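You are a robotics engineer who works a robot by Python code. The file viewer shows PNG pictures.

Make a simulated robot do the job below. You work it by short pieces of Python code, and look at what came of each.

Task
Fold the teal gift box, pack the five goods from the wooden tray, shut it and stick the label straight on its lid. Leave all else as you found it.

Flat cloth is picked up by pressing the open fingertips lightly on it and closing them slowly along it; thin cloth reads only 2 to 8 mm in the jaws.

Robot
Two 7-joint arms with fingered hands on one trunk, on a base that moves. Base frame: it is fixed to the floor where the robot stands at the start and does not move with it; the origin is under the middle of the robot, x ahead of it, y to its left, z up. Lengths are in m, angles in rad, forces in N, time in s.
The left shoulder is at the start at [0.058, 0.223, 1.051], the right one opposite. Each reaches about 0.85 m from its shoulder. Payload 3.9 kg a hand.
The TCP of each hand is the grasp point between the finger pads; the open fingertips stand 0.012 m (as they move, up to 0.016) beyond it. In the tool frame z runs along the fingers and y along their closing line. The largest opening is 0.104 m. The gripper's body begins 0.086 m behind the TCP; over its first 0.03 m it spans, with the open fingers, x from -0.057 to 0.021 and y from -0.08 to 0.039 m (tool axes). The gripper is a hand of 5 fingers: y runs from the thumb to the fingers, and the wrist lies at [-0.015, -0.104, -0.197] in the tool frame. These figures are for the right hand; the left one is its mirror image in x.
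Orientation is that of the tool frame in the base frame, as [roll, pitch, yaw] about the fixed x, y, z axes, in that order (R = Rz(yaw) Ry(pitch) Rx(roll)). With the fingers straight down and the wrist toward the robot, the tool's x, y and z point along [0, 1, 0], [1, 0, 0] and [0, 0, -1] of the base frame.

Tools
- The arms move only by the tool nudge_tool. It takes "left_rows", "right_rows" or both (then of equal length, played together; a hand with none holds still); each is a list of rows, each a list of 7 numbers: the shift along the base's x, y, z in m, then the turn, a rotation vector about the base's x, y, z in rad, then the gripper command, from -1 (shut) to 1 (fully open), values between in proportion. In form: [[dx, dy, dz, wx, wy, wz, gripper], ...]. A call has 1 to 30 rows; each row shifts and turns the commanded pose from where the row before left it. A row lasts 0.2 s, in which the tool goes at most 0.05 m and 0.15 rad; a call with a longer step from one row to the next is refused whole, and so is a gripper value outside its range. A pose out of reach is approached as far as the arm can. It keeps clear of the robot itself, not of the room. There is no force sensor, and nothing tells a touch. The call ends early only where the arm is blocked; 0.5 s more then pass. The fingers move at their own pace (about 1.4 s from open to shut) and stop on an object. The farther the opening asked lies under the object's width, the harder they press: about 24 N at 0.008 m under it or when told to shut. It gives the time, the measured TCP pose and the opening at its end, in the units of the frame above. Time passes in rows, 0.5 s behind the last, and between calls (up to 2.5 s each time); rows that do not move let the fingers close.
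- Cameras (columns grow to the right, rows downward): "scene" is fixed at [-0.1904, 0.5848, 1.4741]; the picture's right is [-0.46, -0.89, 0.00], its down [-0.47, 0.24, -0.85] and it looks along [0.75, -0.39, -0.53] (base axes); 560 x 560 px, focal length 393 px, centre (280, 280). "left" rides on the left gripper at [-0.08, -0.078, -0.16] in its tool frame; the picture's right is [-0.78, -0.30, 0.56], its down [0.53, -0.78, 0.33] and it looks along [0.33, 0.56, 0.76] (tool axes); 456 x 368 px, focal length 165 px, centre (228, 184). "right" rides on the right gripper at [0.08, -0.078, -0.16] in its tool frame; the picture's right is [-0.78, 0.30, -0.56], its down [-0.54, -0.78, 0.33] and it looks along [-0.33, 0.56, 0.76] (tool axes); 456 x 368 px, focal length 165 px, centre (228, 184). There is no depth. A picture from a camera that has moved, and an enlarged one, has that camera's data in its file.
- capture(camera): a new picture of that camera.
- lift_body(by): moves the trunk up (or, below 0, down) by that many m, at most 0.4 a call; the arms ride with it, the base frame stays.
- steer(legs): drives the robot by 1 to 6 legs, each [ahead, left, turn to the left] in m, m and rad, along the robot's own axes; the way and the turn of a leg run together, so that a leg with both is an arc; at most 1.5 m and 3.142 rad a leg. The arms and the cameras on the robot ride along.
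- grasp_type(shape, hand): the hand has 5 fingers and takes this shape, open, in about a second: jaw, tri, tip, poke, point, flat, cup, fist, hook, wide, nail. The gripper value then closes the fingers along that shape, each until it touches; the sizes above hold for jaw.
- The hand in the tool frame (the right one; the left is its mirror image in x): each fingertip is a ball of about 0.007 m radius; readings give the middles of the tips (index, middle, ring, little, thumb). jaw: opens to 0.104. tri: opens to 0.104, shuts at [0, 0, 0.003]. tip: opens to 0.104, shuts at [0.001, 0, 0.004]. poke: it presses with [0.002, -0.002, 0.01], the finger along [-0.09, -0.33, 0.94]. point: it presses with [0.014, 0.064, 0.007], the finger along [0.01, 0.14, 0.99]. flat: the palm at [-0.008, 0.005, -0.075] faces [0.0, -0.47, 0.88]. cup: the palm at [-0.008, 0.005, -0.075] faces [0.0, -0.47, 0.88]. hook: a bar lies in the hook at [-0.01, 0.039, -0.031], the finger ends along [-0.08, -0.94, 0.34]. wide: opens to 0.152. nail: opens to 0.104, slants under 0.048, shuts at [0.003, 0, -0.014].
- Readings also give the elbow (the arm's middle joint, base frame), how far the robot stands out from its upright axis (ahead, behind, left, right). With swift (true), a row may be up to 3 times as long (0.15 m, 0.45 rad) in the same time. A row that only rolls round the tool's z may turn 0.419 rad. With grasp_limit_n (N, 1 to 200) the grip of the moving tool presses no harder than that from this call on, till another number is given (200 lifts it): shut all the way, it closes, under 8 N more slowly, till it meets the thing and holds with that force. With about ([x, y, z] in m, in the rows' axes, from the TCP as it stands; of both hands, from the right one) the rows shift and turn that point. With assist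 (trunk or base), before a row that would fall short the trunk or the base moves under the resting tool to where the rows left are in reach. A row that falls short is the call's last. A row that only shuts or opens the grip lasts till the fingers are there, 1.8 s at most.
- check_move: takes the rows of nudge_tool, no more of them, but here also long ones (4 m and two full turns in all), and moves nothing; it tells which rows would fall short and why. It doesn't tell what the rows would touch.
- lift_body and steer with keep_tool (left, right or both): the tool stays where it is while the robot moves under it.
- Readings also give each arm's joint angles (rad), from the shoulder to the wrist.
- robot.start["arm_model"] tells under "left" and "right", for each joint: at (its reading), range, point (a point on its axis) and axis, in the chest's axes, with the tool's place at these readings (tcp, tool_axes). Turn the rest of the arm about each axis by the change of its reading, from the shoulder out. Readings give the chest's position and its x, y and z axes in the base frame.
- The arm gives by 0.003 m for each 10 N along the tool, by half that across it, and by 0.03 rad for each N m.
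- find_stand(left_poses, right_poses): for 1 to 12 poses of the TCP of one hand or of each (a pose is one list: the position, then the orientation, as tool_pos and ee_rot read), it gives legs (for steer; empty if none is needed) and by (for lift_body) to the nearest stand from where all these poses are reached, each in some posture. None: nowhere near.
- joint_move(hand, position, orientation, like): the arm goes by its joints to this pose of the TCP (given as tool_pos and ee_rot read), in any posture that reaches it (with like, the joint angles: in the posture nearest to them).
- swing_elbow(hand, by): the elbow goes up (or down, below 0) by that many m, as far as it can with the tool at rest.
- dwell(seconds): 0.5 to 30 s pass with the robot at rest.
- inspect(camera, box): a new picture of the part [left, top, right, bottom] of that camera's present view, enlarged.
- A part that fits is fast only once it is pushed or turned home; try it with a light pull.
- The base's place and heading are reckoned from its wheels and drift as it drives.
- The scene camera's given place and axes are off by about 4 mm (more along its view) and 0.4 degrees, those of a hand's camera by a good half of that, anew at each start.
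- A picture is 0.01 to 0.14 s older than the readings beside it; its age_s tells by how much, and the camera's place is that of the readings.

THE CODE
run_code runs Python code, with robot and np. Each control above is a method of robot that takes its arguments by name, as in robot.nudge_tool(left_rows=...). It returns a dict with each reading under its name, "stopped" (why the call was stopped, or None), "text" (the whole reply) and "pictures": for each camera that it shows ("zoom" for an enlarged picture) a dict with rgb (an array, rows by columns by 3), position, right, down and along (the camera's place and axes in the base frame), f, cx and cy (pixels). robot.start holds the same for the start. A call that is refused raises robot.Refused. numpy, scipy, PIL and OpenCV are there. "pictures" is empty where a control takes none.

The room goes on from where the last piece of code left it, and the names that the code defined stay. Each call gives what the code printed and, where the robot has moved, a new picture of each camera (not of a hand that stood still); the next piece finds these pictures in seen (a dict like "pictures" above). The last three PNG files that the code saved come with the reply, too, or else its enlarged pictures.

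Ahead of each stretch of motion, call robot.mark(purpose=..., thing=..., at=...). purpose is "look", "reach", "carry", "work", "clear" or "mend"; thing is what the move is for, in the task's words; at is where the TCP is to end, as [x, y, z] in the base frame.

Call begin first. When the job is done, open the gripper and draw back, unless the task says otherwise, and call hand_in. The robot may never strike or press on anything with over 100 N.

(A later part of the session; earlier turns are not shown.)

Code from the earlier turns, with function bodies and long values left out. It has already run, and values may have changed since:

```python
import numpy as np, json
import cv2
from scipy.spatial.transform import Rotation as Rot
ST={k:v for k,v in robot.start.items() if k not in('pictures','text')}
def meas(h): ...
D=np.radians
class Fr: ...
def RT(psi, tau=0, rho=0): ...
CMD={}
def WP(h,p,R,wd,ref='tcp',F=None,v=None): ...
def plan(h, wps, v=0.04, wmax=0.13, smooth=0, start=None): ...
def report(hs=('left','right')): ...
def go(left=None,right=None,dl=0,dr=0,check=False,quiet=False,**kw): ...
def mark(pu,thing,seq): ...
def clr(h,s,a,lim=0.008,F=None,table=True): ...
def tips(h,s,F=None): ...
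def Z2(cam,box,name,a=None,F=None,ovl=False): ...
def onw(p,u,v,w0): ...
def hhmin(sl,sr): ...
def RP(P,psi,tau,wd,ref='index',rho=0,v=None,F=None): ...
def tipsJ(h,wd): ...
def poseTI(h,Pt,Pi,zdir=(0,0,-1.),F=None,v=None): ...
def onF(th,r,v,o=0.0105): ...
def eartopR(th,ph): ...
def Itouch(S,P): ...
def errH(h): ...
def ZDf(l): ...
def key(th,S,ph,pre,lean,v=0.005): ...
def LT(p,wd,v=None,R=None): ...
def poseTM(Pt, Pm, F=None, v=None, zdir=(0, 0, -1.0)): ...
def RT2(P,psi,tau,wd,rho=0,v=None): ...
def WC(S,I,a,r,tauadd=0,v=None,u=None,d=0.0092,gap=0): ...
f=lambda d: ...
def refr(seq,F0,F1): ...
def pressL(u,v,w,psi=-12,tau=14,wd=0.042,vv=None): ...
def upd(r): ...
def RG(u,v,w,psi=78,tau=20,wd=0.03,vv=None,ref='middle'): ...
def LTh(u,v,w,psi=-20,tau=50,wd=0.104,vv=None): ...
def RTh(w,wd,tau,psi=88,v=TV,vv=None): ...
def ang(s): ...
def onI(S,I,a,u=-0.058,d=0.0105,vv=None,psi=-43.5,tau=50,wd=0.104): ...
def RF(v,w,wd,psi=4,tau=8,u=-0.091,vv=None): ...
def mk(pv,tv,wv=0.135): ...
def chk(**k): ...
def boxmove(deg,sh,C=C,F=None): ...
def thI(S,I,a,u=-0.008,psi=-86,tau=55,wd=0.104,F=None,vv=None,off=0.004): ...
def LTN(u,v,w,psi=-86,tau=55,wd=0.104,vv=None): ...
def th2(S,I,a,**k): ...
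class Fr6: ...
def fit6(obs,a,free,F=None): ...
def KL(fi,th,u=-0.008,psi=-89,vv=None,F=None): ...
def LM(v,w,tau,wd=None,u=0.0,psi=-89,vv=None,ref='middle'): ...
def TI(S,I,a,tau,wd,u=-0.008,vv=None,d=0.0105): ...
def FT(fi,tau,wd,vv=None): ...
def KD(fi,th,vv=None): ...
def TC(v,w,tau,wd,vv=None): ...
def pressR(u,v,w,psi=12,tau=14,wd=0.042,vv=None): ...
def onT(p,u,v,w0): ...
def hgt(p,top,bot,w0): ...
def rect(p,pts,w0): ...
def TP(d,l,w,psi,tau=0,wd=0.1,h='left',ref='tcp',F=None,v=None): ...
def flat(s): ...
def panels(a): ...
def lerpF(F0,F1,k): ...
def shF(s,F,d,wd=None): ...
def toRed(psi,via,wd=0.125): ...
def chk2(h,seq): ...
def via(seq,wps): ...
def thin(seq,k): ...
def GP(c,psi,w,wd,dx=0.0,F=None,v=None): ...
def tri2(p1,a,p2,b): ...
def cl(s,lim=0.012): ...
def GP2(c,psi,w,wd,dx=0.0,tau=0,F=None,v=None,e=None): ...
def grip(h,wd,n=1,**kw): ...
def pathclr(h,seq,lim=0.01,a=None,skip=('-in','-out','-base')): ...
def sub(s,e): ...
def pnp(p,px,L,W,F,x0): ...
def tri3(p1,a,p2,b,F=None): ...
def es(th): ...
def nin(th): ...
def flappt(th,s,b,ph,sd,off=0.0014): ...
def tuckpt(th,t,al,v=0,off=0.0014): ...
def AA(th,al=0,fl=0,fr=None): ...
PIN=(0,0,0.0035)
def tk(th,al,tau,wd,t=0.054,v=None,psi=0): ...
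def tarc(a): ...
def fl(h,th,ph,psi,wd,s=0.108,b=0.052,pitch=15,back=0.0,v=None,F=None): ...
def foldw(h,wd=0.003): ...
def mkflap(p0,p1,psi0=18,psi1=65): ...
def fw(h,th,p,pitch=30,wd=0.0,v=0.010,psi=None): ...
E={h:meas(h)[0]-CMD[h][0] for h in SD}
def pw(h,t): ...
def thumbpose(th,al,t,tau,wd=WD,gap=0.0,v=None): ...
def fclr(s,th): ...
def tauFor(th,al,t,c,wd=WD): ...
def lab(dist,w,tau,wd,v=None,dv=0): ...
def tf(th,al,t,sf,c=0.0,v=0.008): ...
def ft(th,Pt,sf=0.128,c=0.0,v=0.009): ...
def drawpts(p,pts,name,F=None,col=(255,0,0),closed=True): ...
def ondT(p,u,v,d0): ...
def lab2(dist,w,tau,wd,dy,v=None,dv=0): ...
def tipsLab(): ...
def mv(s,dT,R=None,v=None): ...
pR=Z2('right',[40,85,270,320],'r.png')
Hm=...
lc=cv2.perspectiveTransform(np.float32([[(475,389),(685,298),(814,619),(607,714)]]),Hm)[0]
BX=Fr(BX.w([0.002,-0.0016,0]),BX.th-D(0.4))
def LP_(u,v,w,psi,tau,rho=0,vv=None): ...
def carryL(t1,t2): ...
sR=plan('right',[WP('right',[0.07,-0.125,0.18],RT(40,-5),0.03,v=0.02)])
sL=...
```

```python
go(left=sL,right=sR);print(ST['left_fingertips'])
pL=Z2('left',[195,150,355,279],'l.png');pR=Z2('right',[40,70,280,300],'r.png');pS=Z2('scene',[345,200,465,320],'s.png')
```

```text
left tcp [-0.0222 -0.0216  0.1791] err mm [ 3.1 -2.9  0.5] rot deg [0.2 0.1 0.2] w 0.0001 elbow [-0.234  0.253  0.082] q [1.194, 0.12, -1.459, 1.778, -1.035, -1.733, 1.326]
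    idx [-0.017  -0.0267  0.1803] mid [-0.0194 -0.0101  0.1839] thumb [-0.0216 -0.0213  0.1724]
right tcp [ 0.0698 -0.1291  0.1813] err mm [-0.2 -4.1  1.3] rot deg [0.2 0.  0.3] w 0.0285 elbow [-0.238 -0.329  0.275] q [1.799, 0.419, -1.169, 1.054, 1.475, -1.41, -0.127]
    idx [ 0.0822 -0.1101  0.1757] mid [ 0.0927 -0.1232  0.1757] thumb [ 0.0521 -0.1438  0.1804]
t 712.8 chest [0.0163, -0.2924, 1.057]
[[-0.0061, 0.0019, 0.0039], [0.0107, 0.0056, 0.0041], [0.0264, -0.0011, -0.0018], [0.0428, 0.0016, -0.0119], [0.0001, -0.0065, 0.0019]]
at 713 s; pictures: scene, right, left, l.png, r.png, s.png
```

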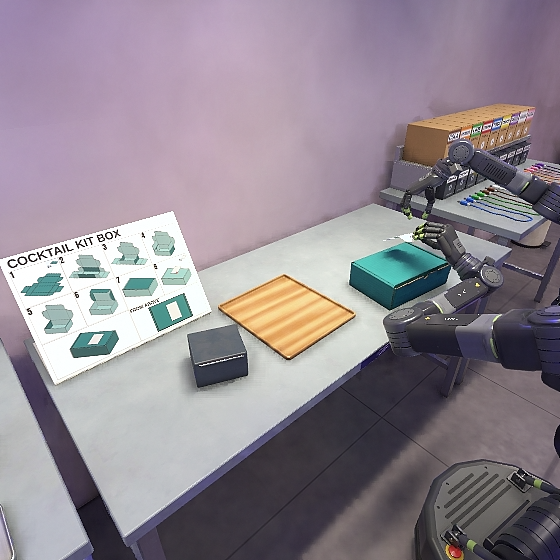

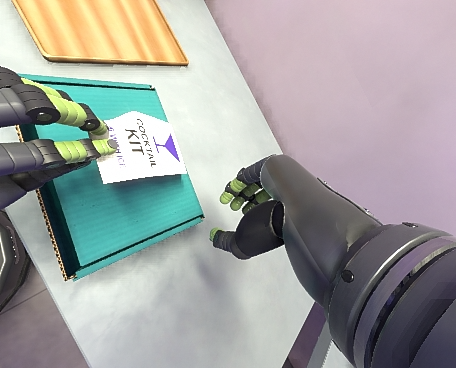

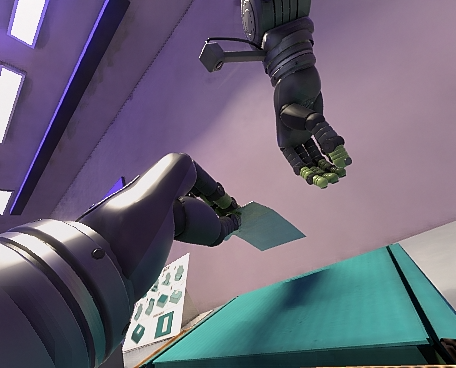

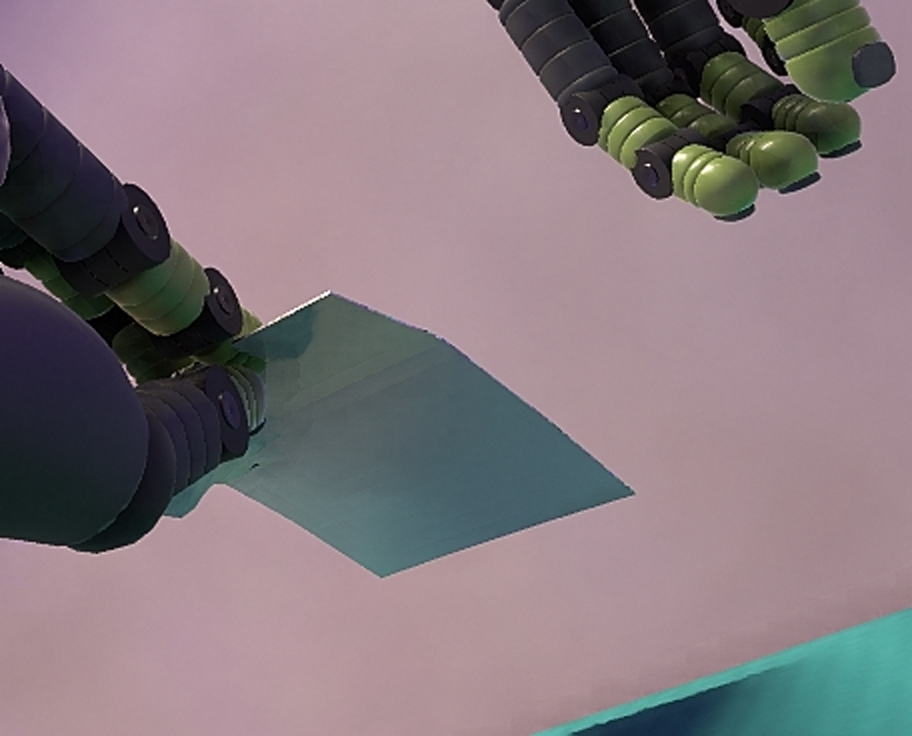

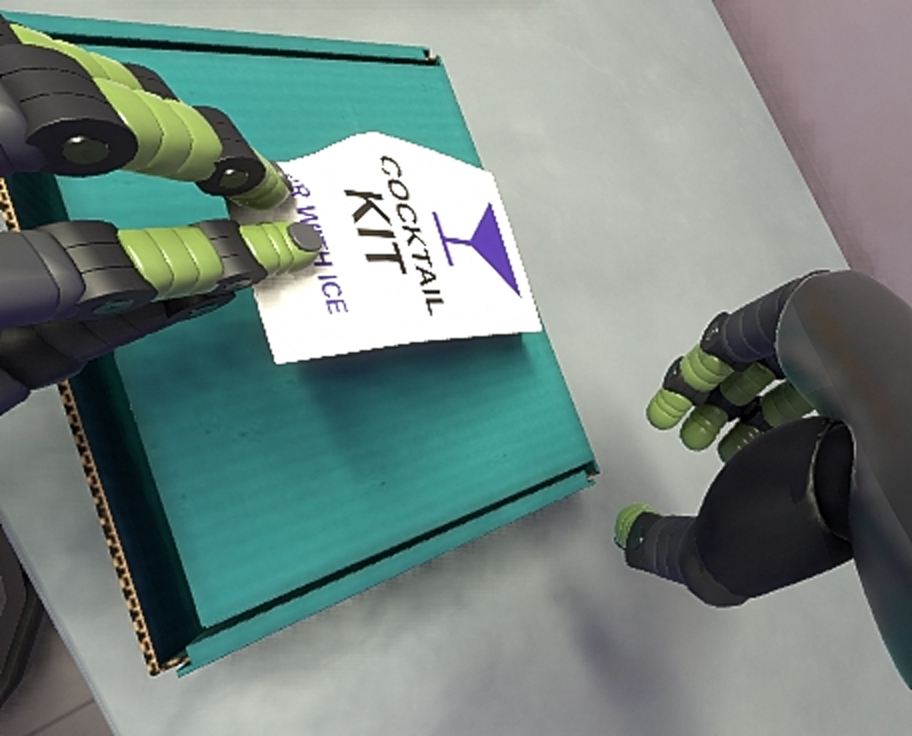

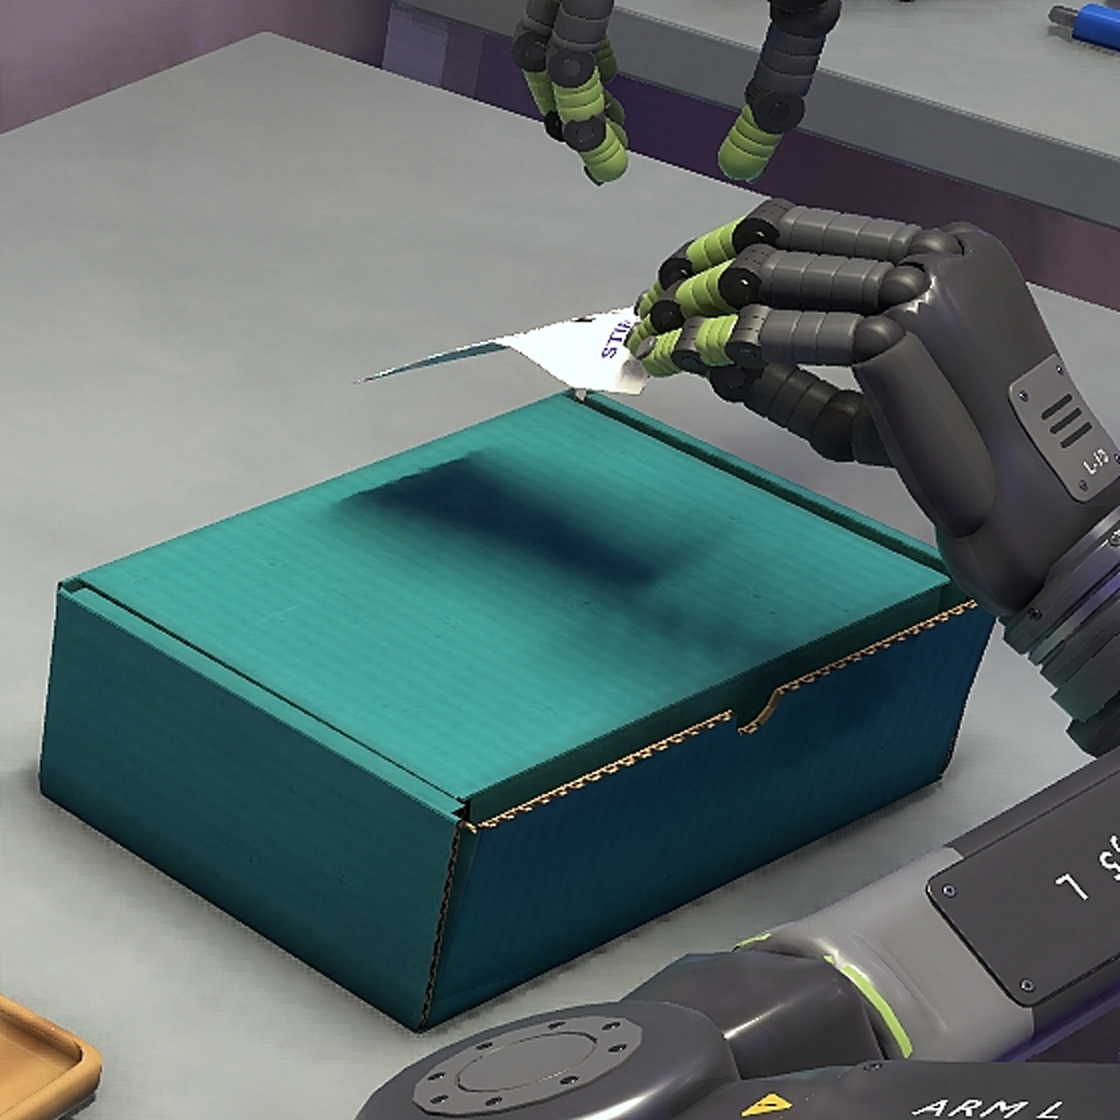

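```python
FRc=tri3(pL,(330,293),pR,(275,363));BRc=tri3(pL,(636,493),pR,(541,331));BLc=tri3(pL,(381,577),pR,(493,172))
print('FR',FRc,'BR',BRc,'BL',BLc,'BL scene',tri3(pL,(381,577),pS,(352,384)),'FL',tri3(pL,(178,518),pS,(640,393)),'arch',tri3(pL,(222,484),pR,(372,132)))
d=BLc[0]-BRc[0];print('far edge len',np.linalg.norm(d),'yaw',np.degrees(np.arctan2(-d[0],d[1])),'roll',np.degrees(np.arcsin(d[2]/np.linalg.norm(d))))
d=BRc[0]-FRc[0];print('right edge',np.linalg.norm(d),'yaw',np.degrees(np.arctan2(d[1],d[0])),'pitch',np.degrees(np.arcsin(d[2]/np.linalg.norm(d))))
print('R lid corners',np.round([onw(pR,*q,0.082) for q in [(202,628),(437,64),(592,461)]],4).tolist())
```

```text
FR (array([-0.0274, -0.0588,  0.1756]), np.float64(1.8)) BR (array([ 0.0712, -0.0559,  0.1221]), np.float64(1.9)) BL (array([0.0741, 0.0213, 0.1295]), np.float64(1.2)) BL scene (array([0.0714, 0.0197, 0.1295]), np.float64(0.2)) FL (array([-0.0238, -0.0017,  0.1559]), np.float64(2.8)) arch (array([0.0198, 0.0184, 0.165 ]), np.float64(0.7))
far edge len 0.07760805370578494 yaw -2.1512910747766316 roll 5.4715182398253495
right edge 0.11221684365548694 yaw 1.6846843178962914 pitch -28.473713632298693
R lid corners [[-0.073, -0.1193, 0.082], [0.088, 0.1184, 0.082], [0.089, -0.1204, 0.082]]
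at 713 s; pictures: none, as the robot has not moved
```

```python
def alignL(BRc,BLc,target,yawcorr,rollcorr,v=0.012):
    c=(BRc+BLc)/2;Rb=Rot.from_euler('z',D(yawcorr)).as_matrix()@Rot.from_euler('x',D(rollcorr)).as_matrix();Rw=BX.R@Rb@BX.R.T
    s=CMD['left'];return (BX.w(target)+Rw@(s[0]-BX.w(c)),Rw@s[1],0.0,v)
s=alignL(BRc[0],(BLc[0]+[-0.0005,-0.0005,0]),np.array([0.064,-0.021,0.093]),1.6,-5.3)
sL=plan('left',[s]);sL+=[sL[-1]]
ck=chk(left=sL);print(len(sL),ck,clr('left',(s[0],s[1],0.0),AA(0,85,90),0.03,table=False))
if 'every row' in ck:
    go(left=sL,quiet=True);report(('left',))
    pL=Z2('left',[195,160,335,273],'l.png');pR=Z2('right',[70,85,240,230],'r.png');pS=Z2('scene',[365,220,445,300],'s.png')
```

```text
4 every row is in reach {}
left tcp [-0.0318 -0.0231  0.1475] err mm [ 2.  -3.2  1.8] rot deg [-0.  -0.   0.2] w 0.0001 elbow [-0.253  0.242  0.054] q [1.093, 0.077, -1.45, 1.71, -1.133, -1.773, 1.419]
    idx [-0.0264 -0.028   0.1492] mid [-0.0293 -0.0112  0.1512] thumb [-0.0311 -0.0235  0.1408]
t 713.8 chest [0.0157, -0.2922, 1.0574]
at 714 s; pictures: scene, left, l.png, r.png, s.png
```

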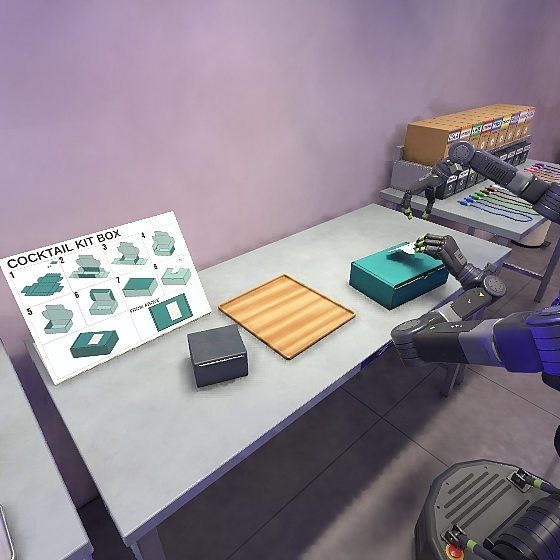

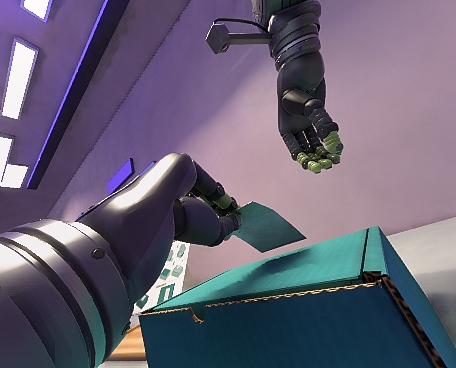

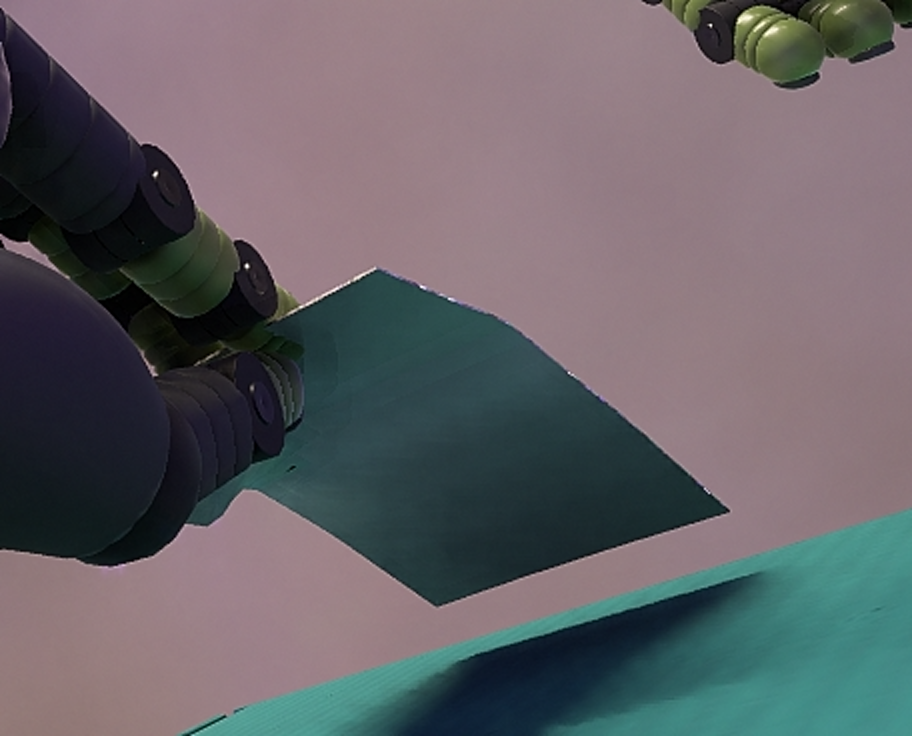

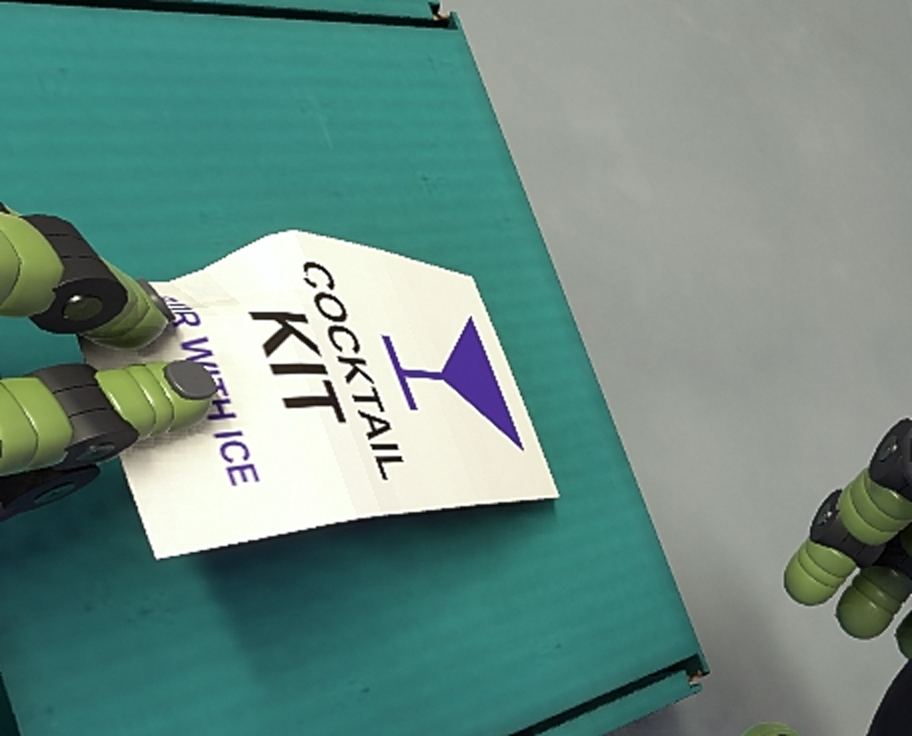

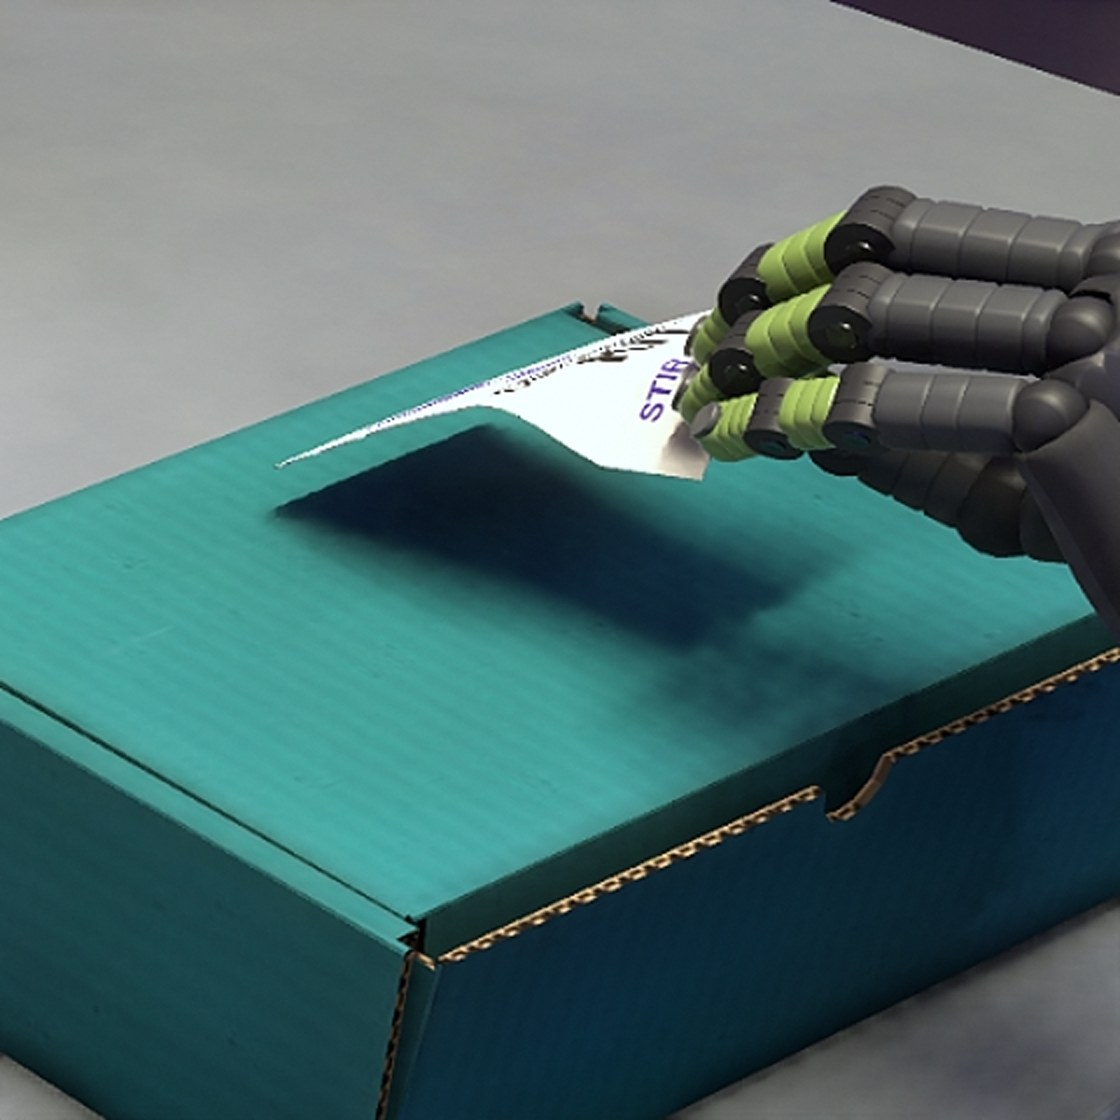

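```python
def labmeas(lBR,lBL,rBR,rBL,lFR=None,rFR=None):
    a=tri3(pR,rBR,pL,lBR);b=tri3(pR,rBL,pL,lBL);d=b[0]-a[0]
    print('BR',a,'BL',b,'c',np.round((a[0]+b[0])/2,4),'len',round(np.linalg.norm(d),4),'yaw',round(np.degrees(np.arctan2(-d[0],d[1])),2),'roll',round(np.degrees(np.arcsin(d[2]/np.linalg.norm(d))),2))
    if lFR:
        c=tri3(pR,rFR,pL,lFR);d=a[0]-c[0];print('FR',c,'right edge',round(np.linalg.norm(d),4),'yaw',round(np.degrees(np.arctan2(d[1],d[0])),2))
    return a[0],b[0]
BRc,BLc=labmeas((730,511),(437,606),(559,498),(473,277),(377,268),(158,559))
q=np.array([onw(pR,*x,0.082) for x in [(457,14),(709,673)]]);d=q[0]-q[1];print('lid back edge',np.round(q,4).tolist(),round(np.degrees(np.arctan2(-d[0],d[1])),2))
q=np.array([onw(pR,*x,0.082) for x in [(0,7),(456,28)]]);d=q[1]-q[0];print('lid left edge',np.round(q,4).tolist(),round(np.degrees(np.arctan2(d[1],d[0])),2))
q=np.array([onw(pR,*x,0.082) for x in [(512,735),(697,654)]]);d=q[1]-q[0];print('lid right edge',np.round(q,4).tolist(),round(np.degrees(np.arctan2(d[1],d[0])),2))
```

```text
BR (array([ 0.0601, -0.058 ,  0.0923]), np.float64(0.7)) BL (array([0.0595, 0.0181, 0.0923]), np.float64(0.7)) c [ 0.0598 -0.02    0.0923] len 0.0761 yaw 0.45 roll 0.0
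FR (array([-0.0366, -0.0593,  0.1479]), np.float64(0.3)) right edge 0.1116 yaw 0.77
lid back edge [[0.0915, 0.1233, 0.082], [0.0907, -0.1277, 0.082]] -0.19
lid left edge [[-0.0322, 0.1149, 0.082], [0.0892, 0.1175, 0.082]] 1.23
lid right edge [[0.0255, -0.1203, 0.082], [0.0891, -0.1202, 0.082]] 0.09
at 714 s; pictures: none, as the robot has not moved
```

```python
def mvB(s,dB,v=None,wd=None): return (s[0]+BX.R@np.array(dB,float),s[1],s[2] if wd is None else wd,v)
cur=tuple(CMD['left'])
sL=plan('left',[mvB(cur,[0.0045,-0.001,-0.005],v=0.005),mvB(cur,[0.0045,-0.001,-0.0105],v=0.003),mvB(cur,[0.003,-0.001,-0.014],v=0.003)]);sL+=[sL[-1]]
go(left=sL,quiet=True);report(('left',))
pL=Z2('left',[195,160,335,273],'l.png');pR=Z2('right',[70,85,240,230],'r.png');pS=Z2('scene',[365,220,445,300],'s.png')
```

```text
left tcp [-0.0303 -0.0264  0.1311] err mm [ 0.6 -5.5 -0.6] rot deg [0.1 0.1 0.3] w 0.0001 elbow [-0.261  0.239  0.044] q [1.07, 0.07, -1.463, 1.67, -1.15, -1.768, 1.457]
    idx [-0.0248 -0.0313  0.1328] mid [-0.0278 -0.0145  0.1348] thumb [-0.0295 -0.0268  0.1244]
t 715.1 chest [0.0158, -0.2921, 1.0574]
at 715 s; pictures: scene, left, l.png, r.png, s.png
```

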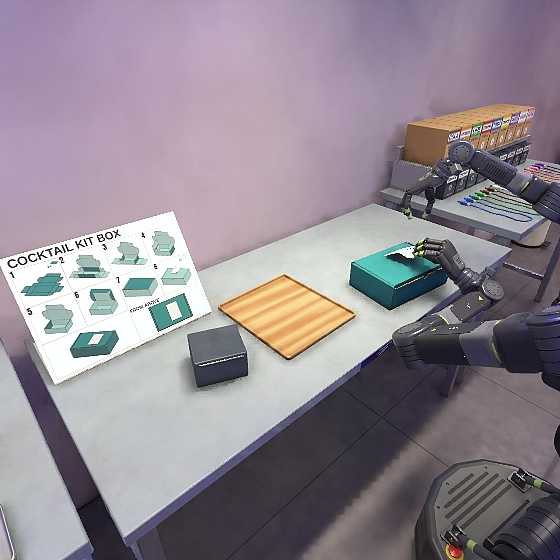

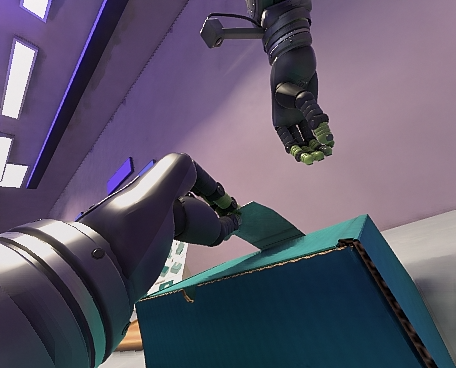

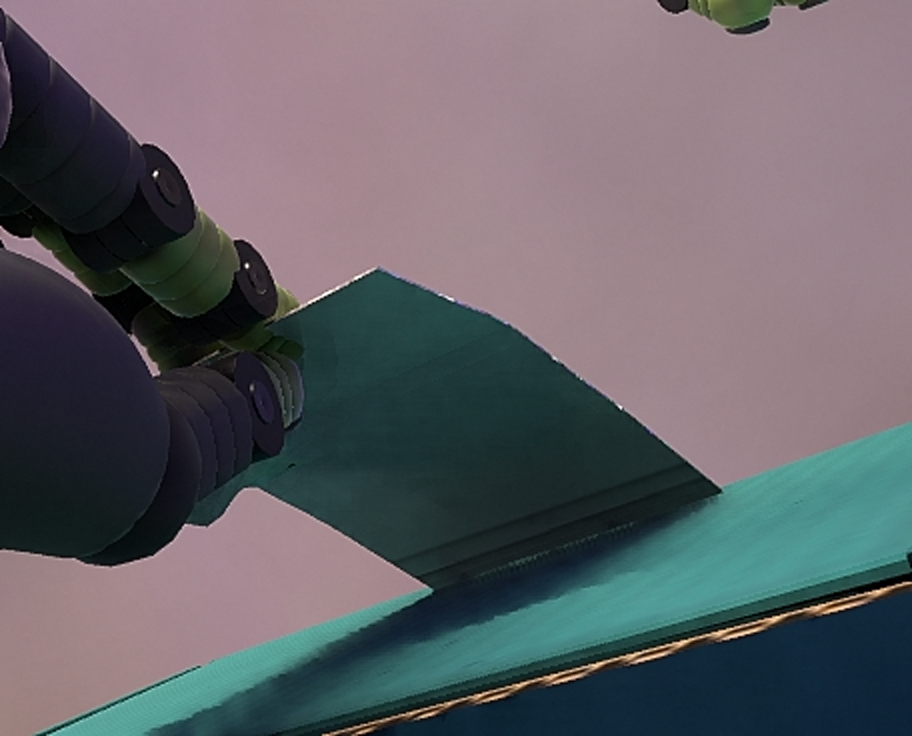

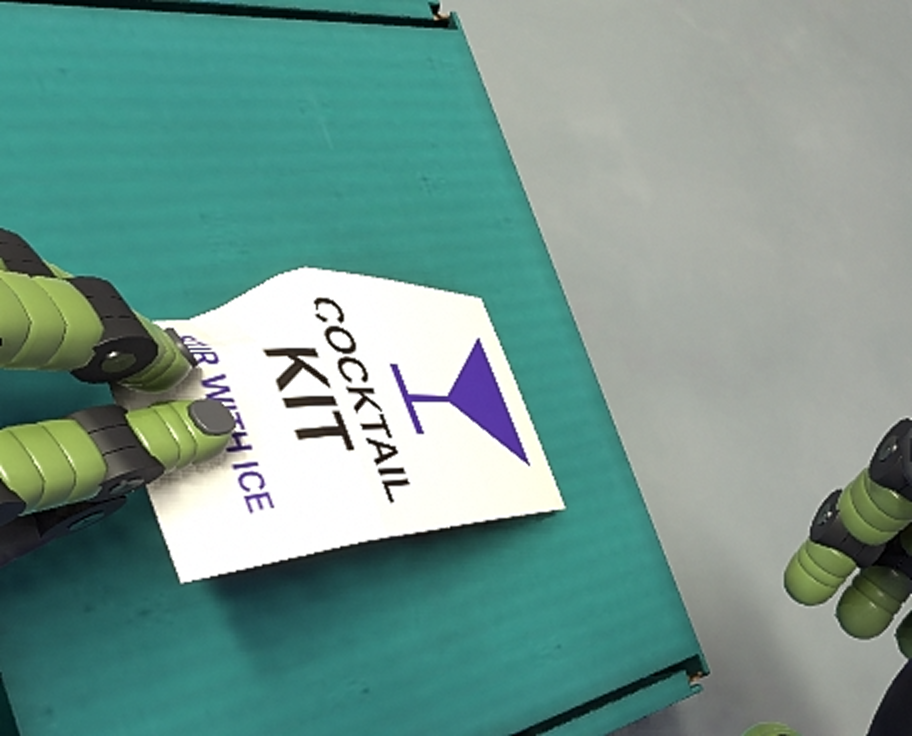

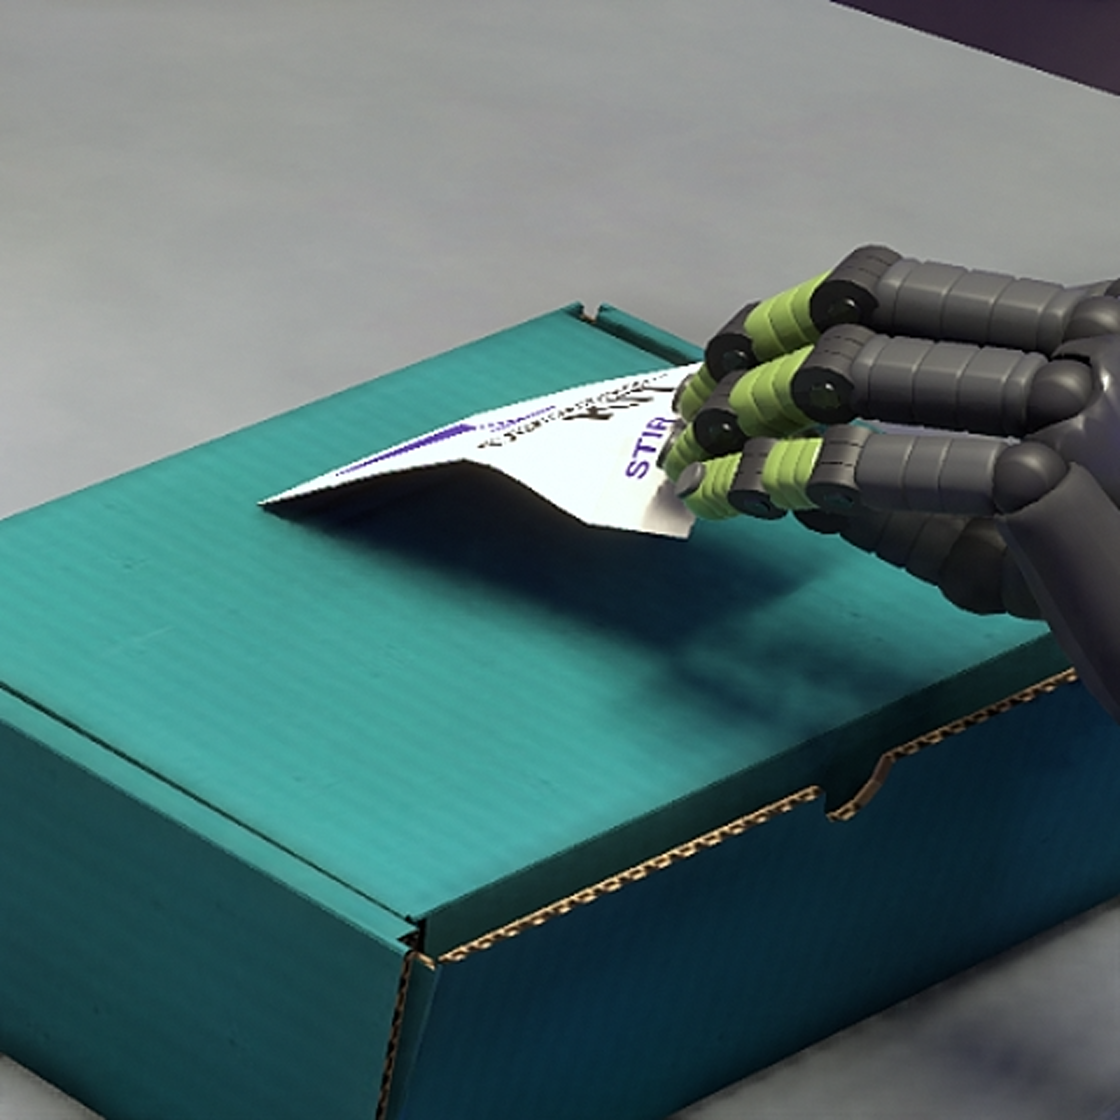

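```python
BRc,BLc=labmeas((722,491),(434,591),(565,509),(482,298),(379,267),(181,583))
print(np.round([onw(pR,*x,0.082) for x in [(565,509),(482,298)]],4).tolist())
def RP_(u,v,w,psi,tau,wd=0.012,vv=None,ref='im'): return WP('right',[u,v,w],RT(psi,tau),wd,ref,v=vv)
Lpose=mvB(tuple(CMD['left']),[-0.003,0.001,-0.009])
print(clr('left',(Lpose[0]+meas('left')[0]-CMD['left'][0],Lpose[1],0.0),AA(0,85,90),0.03,table=False))
for psi in (10,25,40):
  for wd in (0.012,0.03):
    s=RP_(0.054,-0.018,0.089,psi,-12,wd);print(psi,wd,hhmin(Lpose,s),{k:v.tolist() for k,v in tips('right',s).items()})
```

```text
BR (array([ 0.0647, -0.0597,  0.0809]), np.float64(1.0)) BL (array([0.0639, 0.0163, 0.0805]), np.float64(0.8)) c [ 0.0643 -0.0217  0.0807] len 0.076 yaw 0.6 roll -0.3
FR (array([-0.0348, -0.0615,  0.1325]), np.float64(1.6)) right edge 0.1121 yaw 1.04
[[0.0643, -0.0598, 0.082], [0.0634, 0.0156, 0.082]]
{'thumb-F': 10, 'thumb-lid': 11, 'thumb-T': 12}
10 0.012 (np.float64(0.033), np.str_('index'), np.str_('thumb')) {'thumb': [0.028, -0.02, 0.096], 'index': [0.052, -0.01, 0.09], 'middle': [0.055, -0.026, 0.089], 'ring': [0.06, -0.043, 0.093]}
10 0.03 (np.float64(0.019), np.str_('index'), np.str_('thumb')) {'thumb': [0.011, -0.023, 0.1], 'index': [0.052, -0.01, 0.09], 'middle': [0.055, -0.026, 0.089], 'ring': [0.06, -0.043, 0.093]}
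25 0.012 (np.float64(0.035), np.str_('index'), np.str_('thumb')) {'thumb': [0.03, -0.027, 0.096], 'index': [0.05, -0.01, 0.09], 'middle': [0.058, -0.026, 0.089], 'ring': [0.066, -0.04, 0.093]}
25 0.03 (np.float64(0.024), np.str_('index'), np.str_('thumb')) {'thumb': [0.014, -0.034, 0.1], 'index': [0.05, -0.01, 0.09], 'middle': [0.058, -0.026, 0.089], 'ring': [0.066, -0.04, 0.093]}
40 0.012 (np.float64(0.04), np.str_('index'), np.str_('thumb')) {'thumb': [0.033, -0.033, 0.096], 'index': [0.048, -0.012, 0.09], 'middle': [0.059, -0.025, 0.089], 'ring': [0.072, -0.036, 0.093]}
40 0.03 (np.float64(0.033), np.str_('index'), np.str_('thumb')) {'thumb': [0.019, -0.044, 0.1], 'index': [0.048, -0.012, 0.09], 'middle': [0.059, -0.025, 0.089], 'ring': [0.072, -0.036, 0.093]}
at 715 s; pictures: none, as the robot has not moved
```

```python
E['right']=meas('right')[0]-CMD['right'][0]
a1=sub(RP_(0.062,-0.05,0.135,25,-15,0.016,vv=0.03),E['right']);a2=sub(RP_(0.056,-0.021,0.104,18,-18,0.014,vv=0.015),E['right'])
sR=plan('right',[a1,a2],smooth=1);sR+=[sR[-1]]
sL=plan('left',[mvB(tuple(CMD['left']),[-0.0025,0.002,-0.008],v=0.003)])
ck=chk(left=sL,right=sR);print(len(sR),ck,hhmin(sL[-1],sR[-1]))
if 'every row' in ck:
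    mark('reach','label',[RP_(0.055,-0.021,0.086,18,-18,0.014)])
    go(left=sL,right=sR)
    pL=Z2('left',[195,150,345,271],'l.png');pR=Z2('right',[110,130,290,275],'r.png');pS=Z2('scene',[365,220,445,300],'s.png')
```

```text
7 every row is in reach (np.float64(0.038), np.str_('index'), np.str_('thumb'))
left tcp [-0.0319 -0.0246  0.1242] err mm [ 1.4 -5.7  0.5] rot deg [0.  0.  0.4] w 0.0001 elbow [-0.26   0.241  0.043] q [1.056, 0.075, -1.471, 1.667, -1.162, -1.772, 1.468]
    idx [-0.0265 -0.0295  0.1259] mid [-0.0295 -0.0127  0.1279] thumb [-0.0312 -0.025   0.1175]
right tcp [ 0.0444 -0.0203  0.1115] err mm [ 0.3 -2.   0.8] rot deg [-0.2  0.   0.2] w 0.0152 elbow [-0.214 -0.241  0.266] q [1.77, 0.14, -1.309, 0.981, 1.295, -1.511, 0.452]
    idx [ 0.054  -0.0105  0.1047] mid [ 0.0593 -0.0277  0.1033] thumb [ 0.0329 -0.0243  0.1136]
t 717.0 chest [0.0155, -0.2905, 1.0581]
at 717 s; pictures: scene, right, left, l.png, r.png, s.png
```

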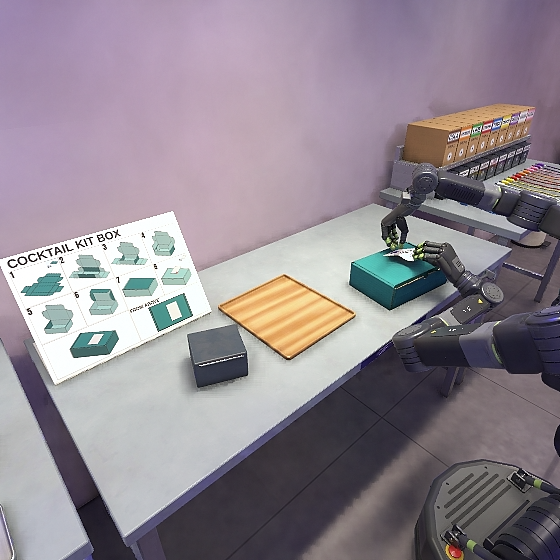

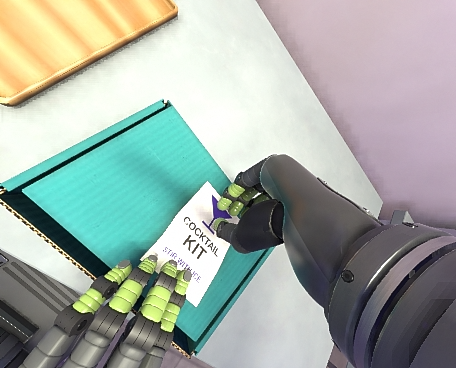

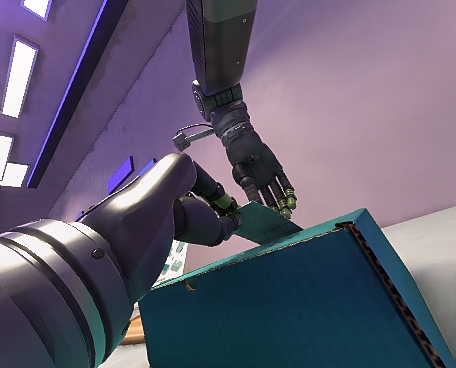

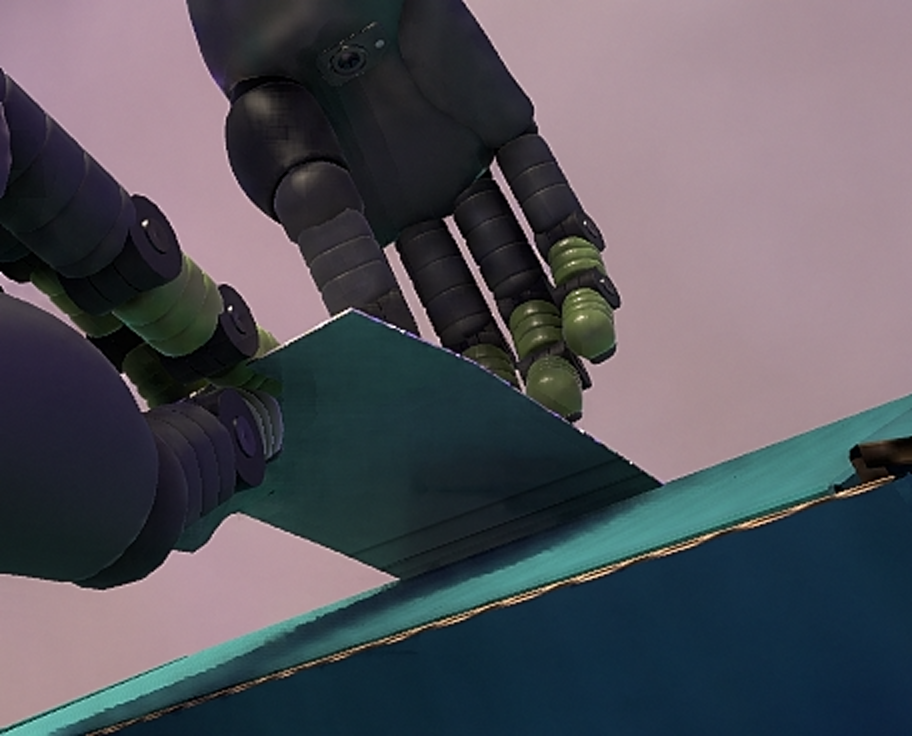

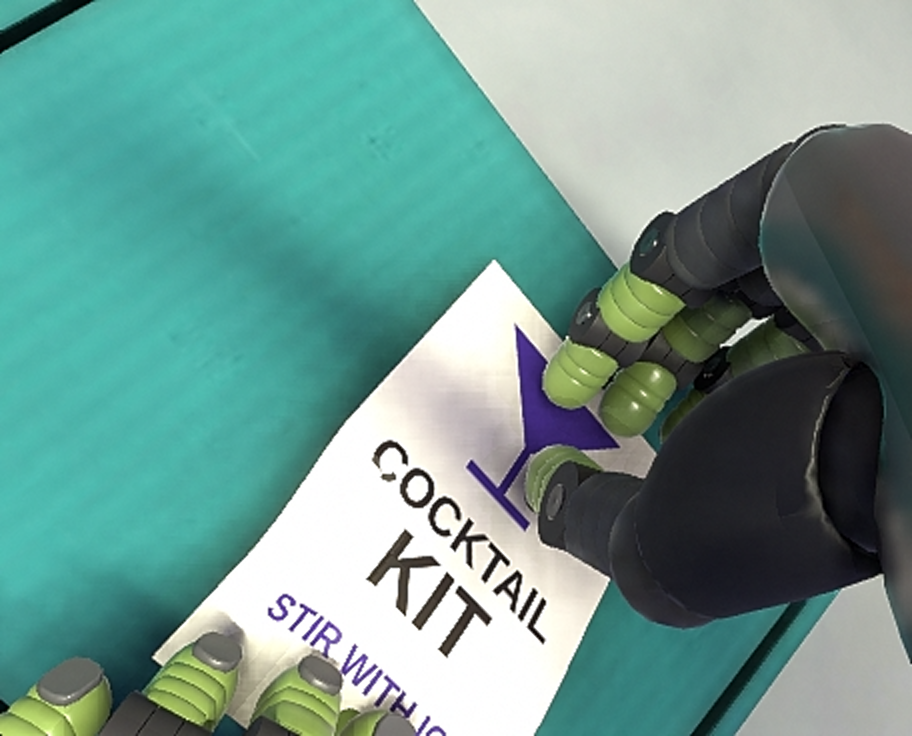

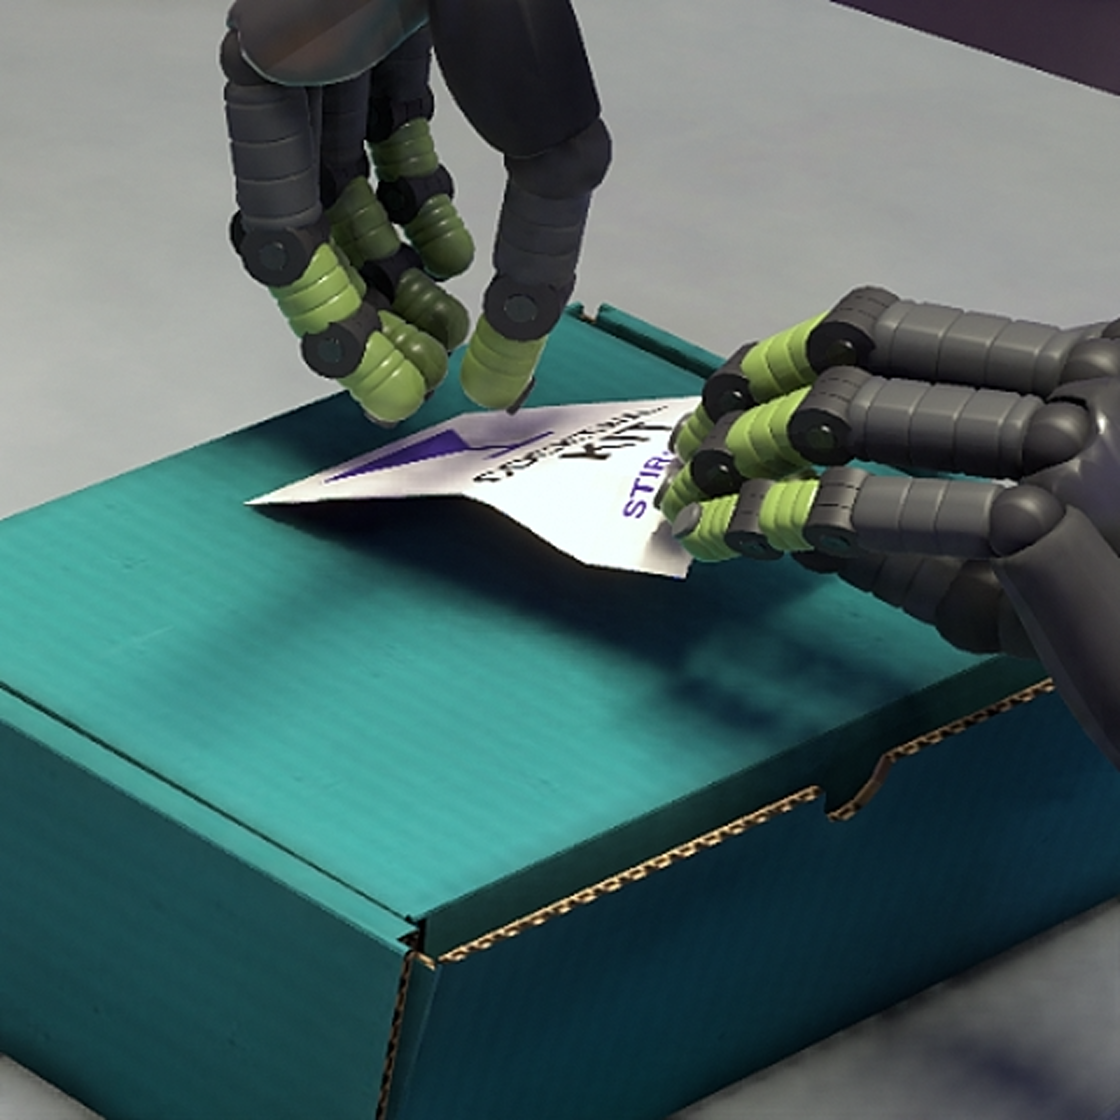

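```python
print(BX)
for c in ('scene','left','right'):
    r=robot.capture(camera=c)
    from PIL import Image
    Image.fromarray(r['pictures'][c]['rgb']).resize((r['pictures'][c]['rgb'].shape[1]*2,r['pictures'][c]['rgb'].shape[0]*2)).save(f'/tmp/now_{c}.png')
```

```text
<Fr object at 0x7f2f956b3fb0>
at 717 s; pictures: now_scene.png, now_left.png, now_right.png
```

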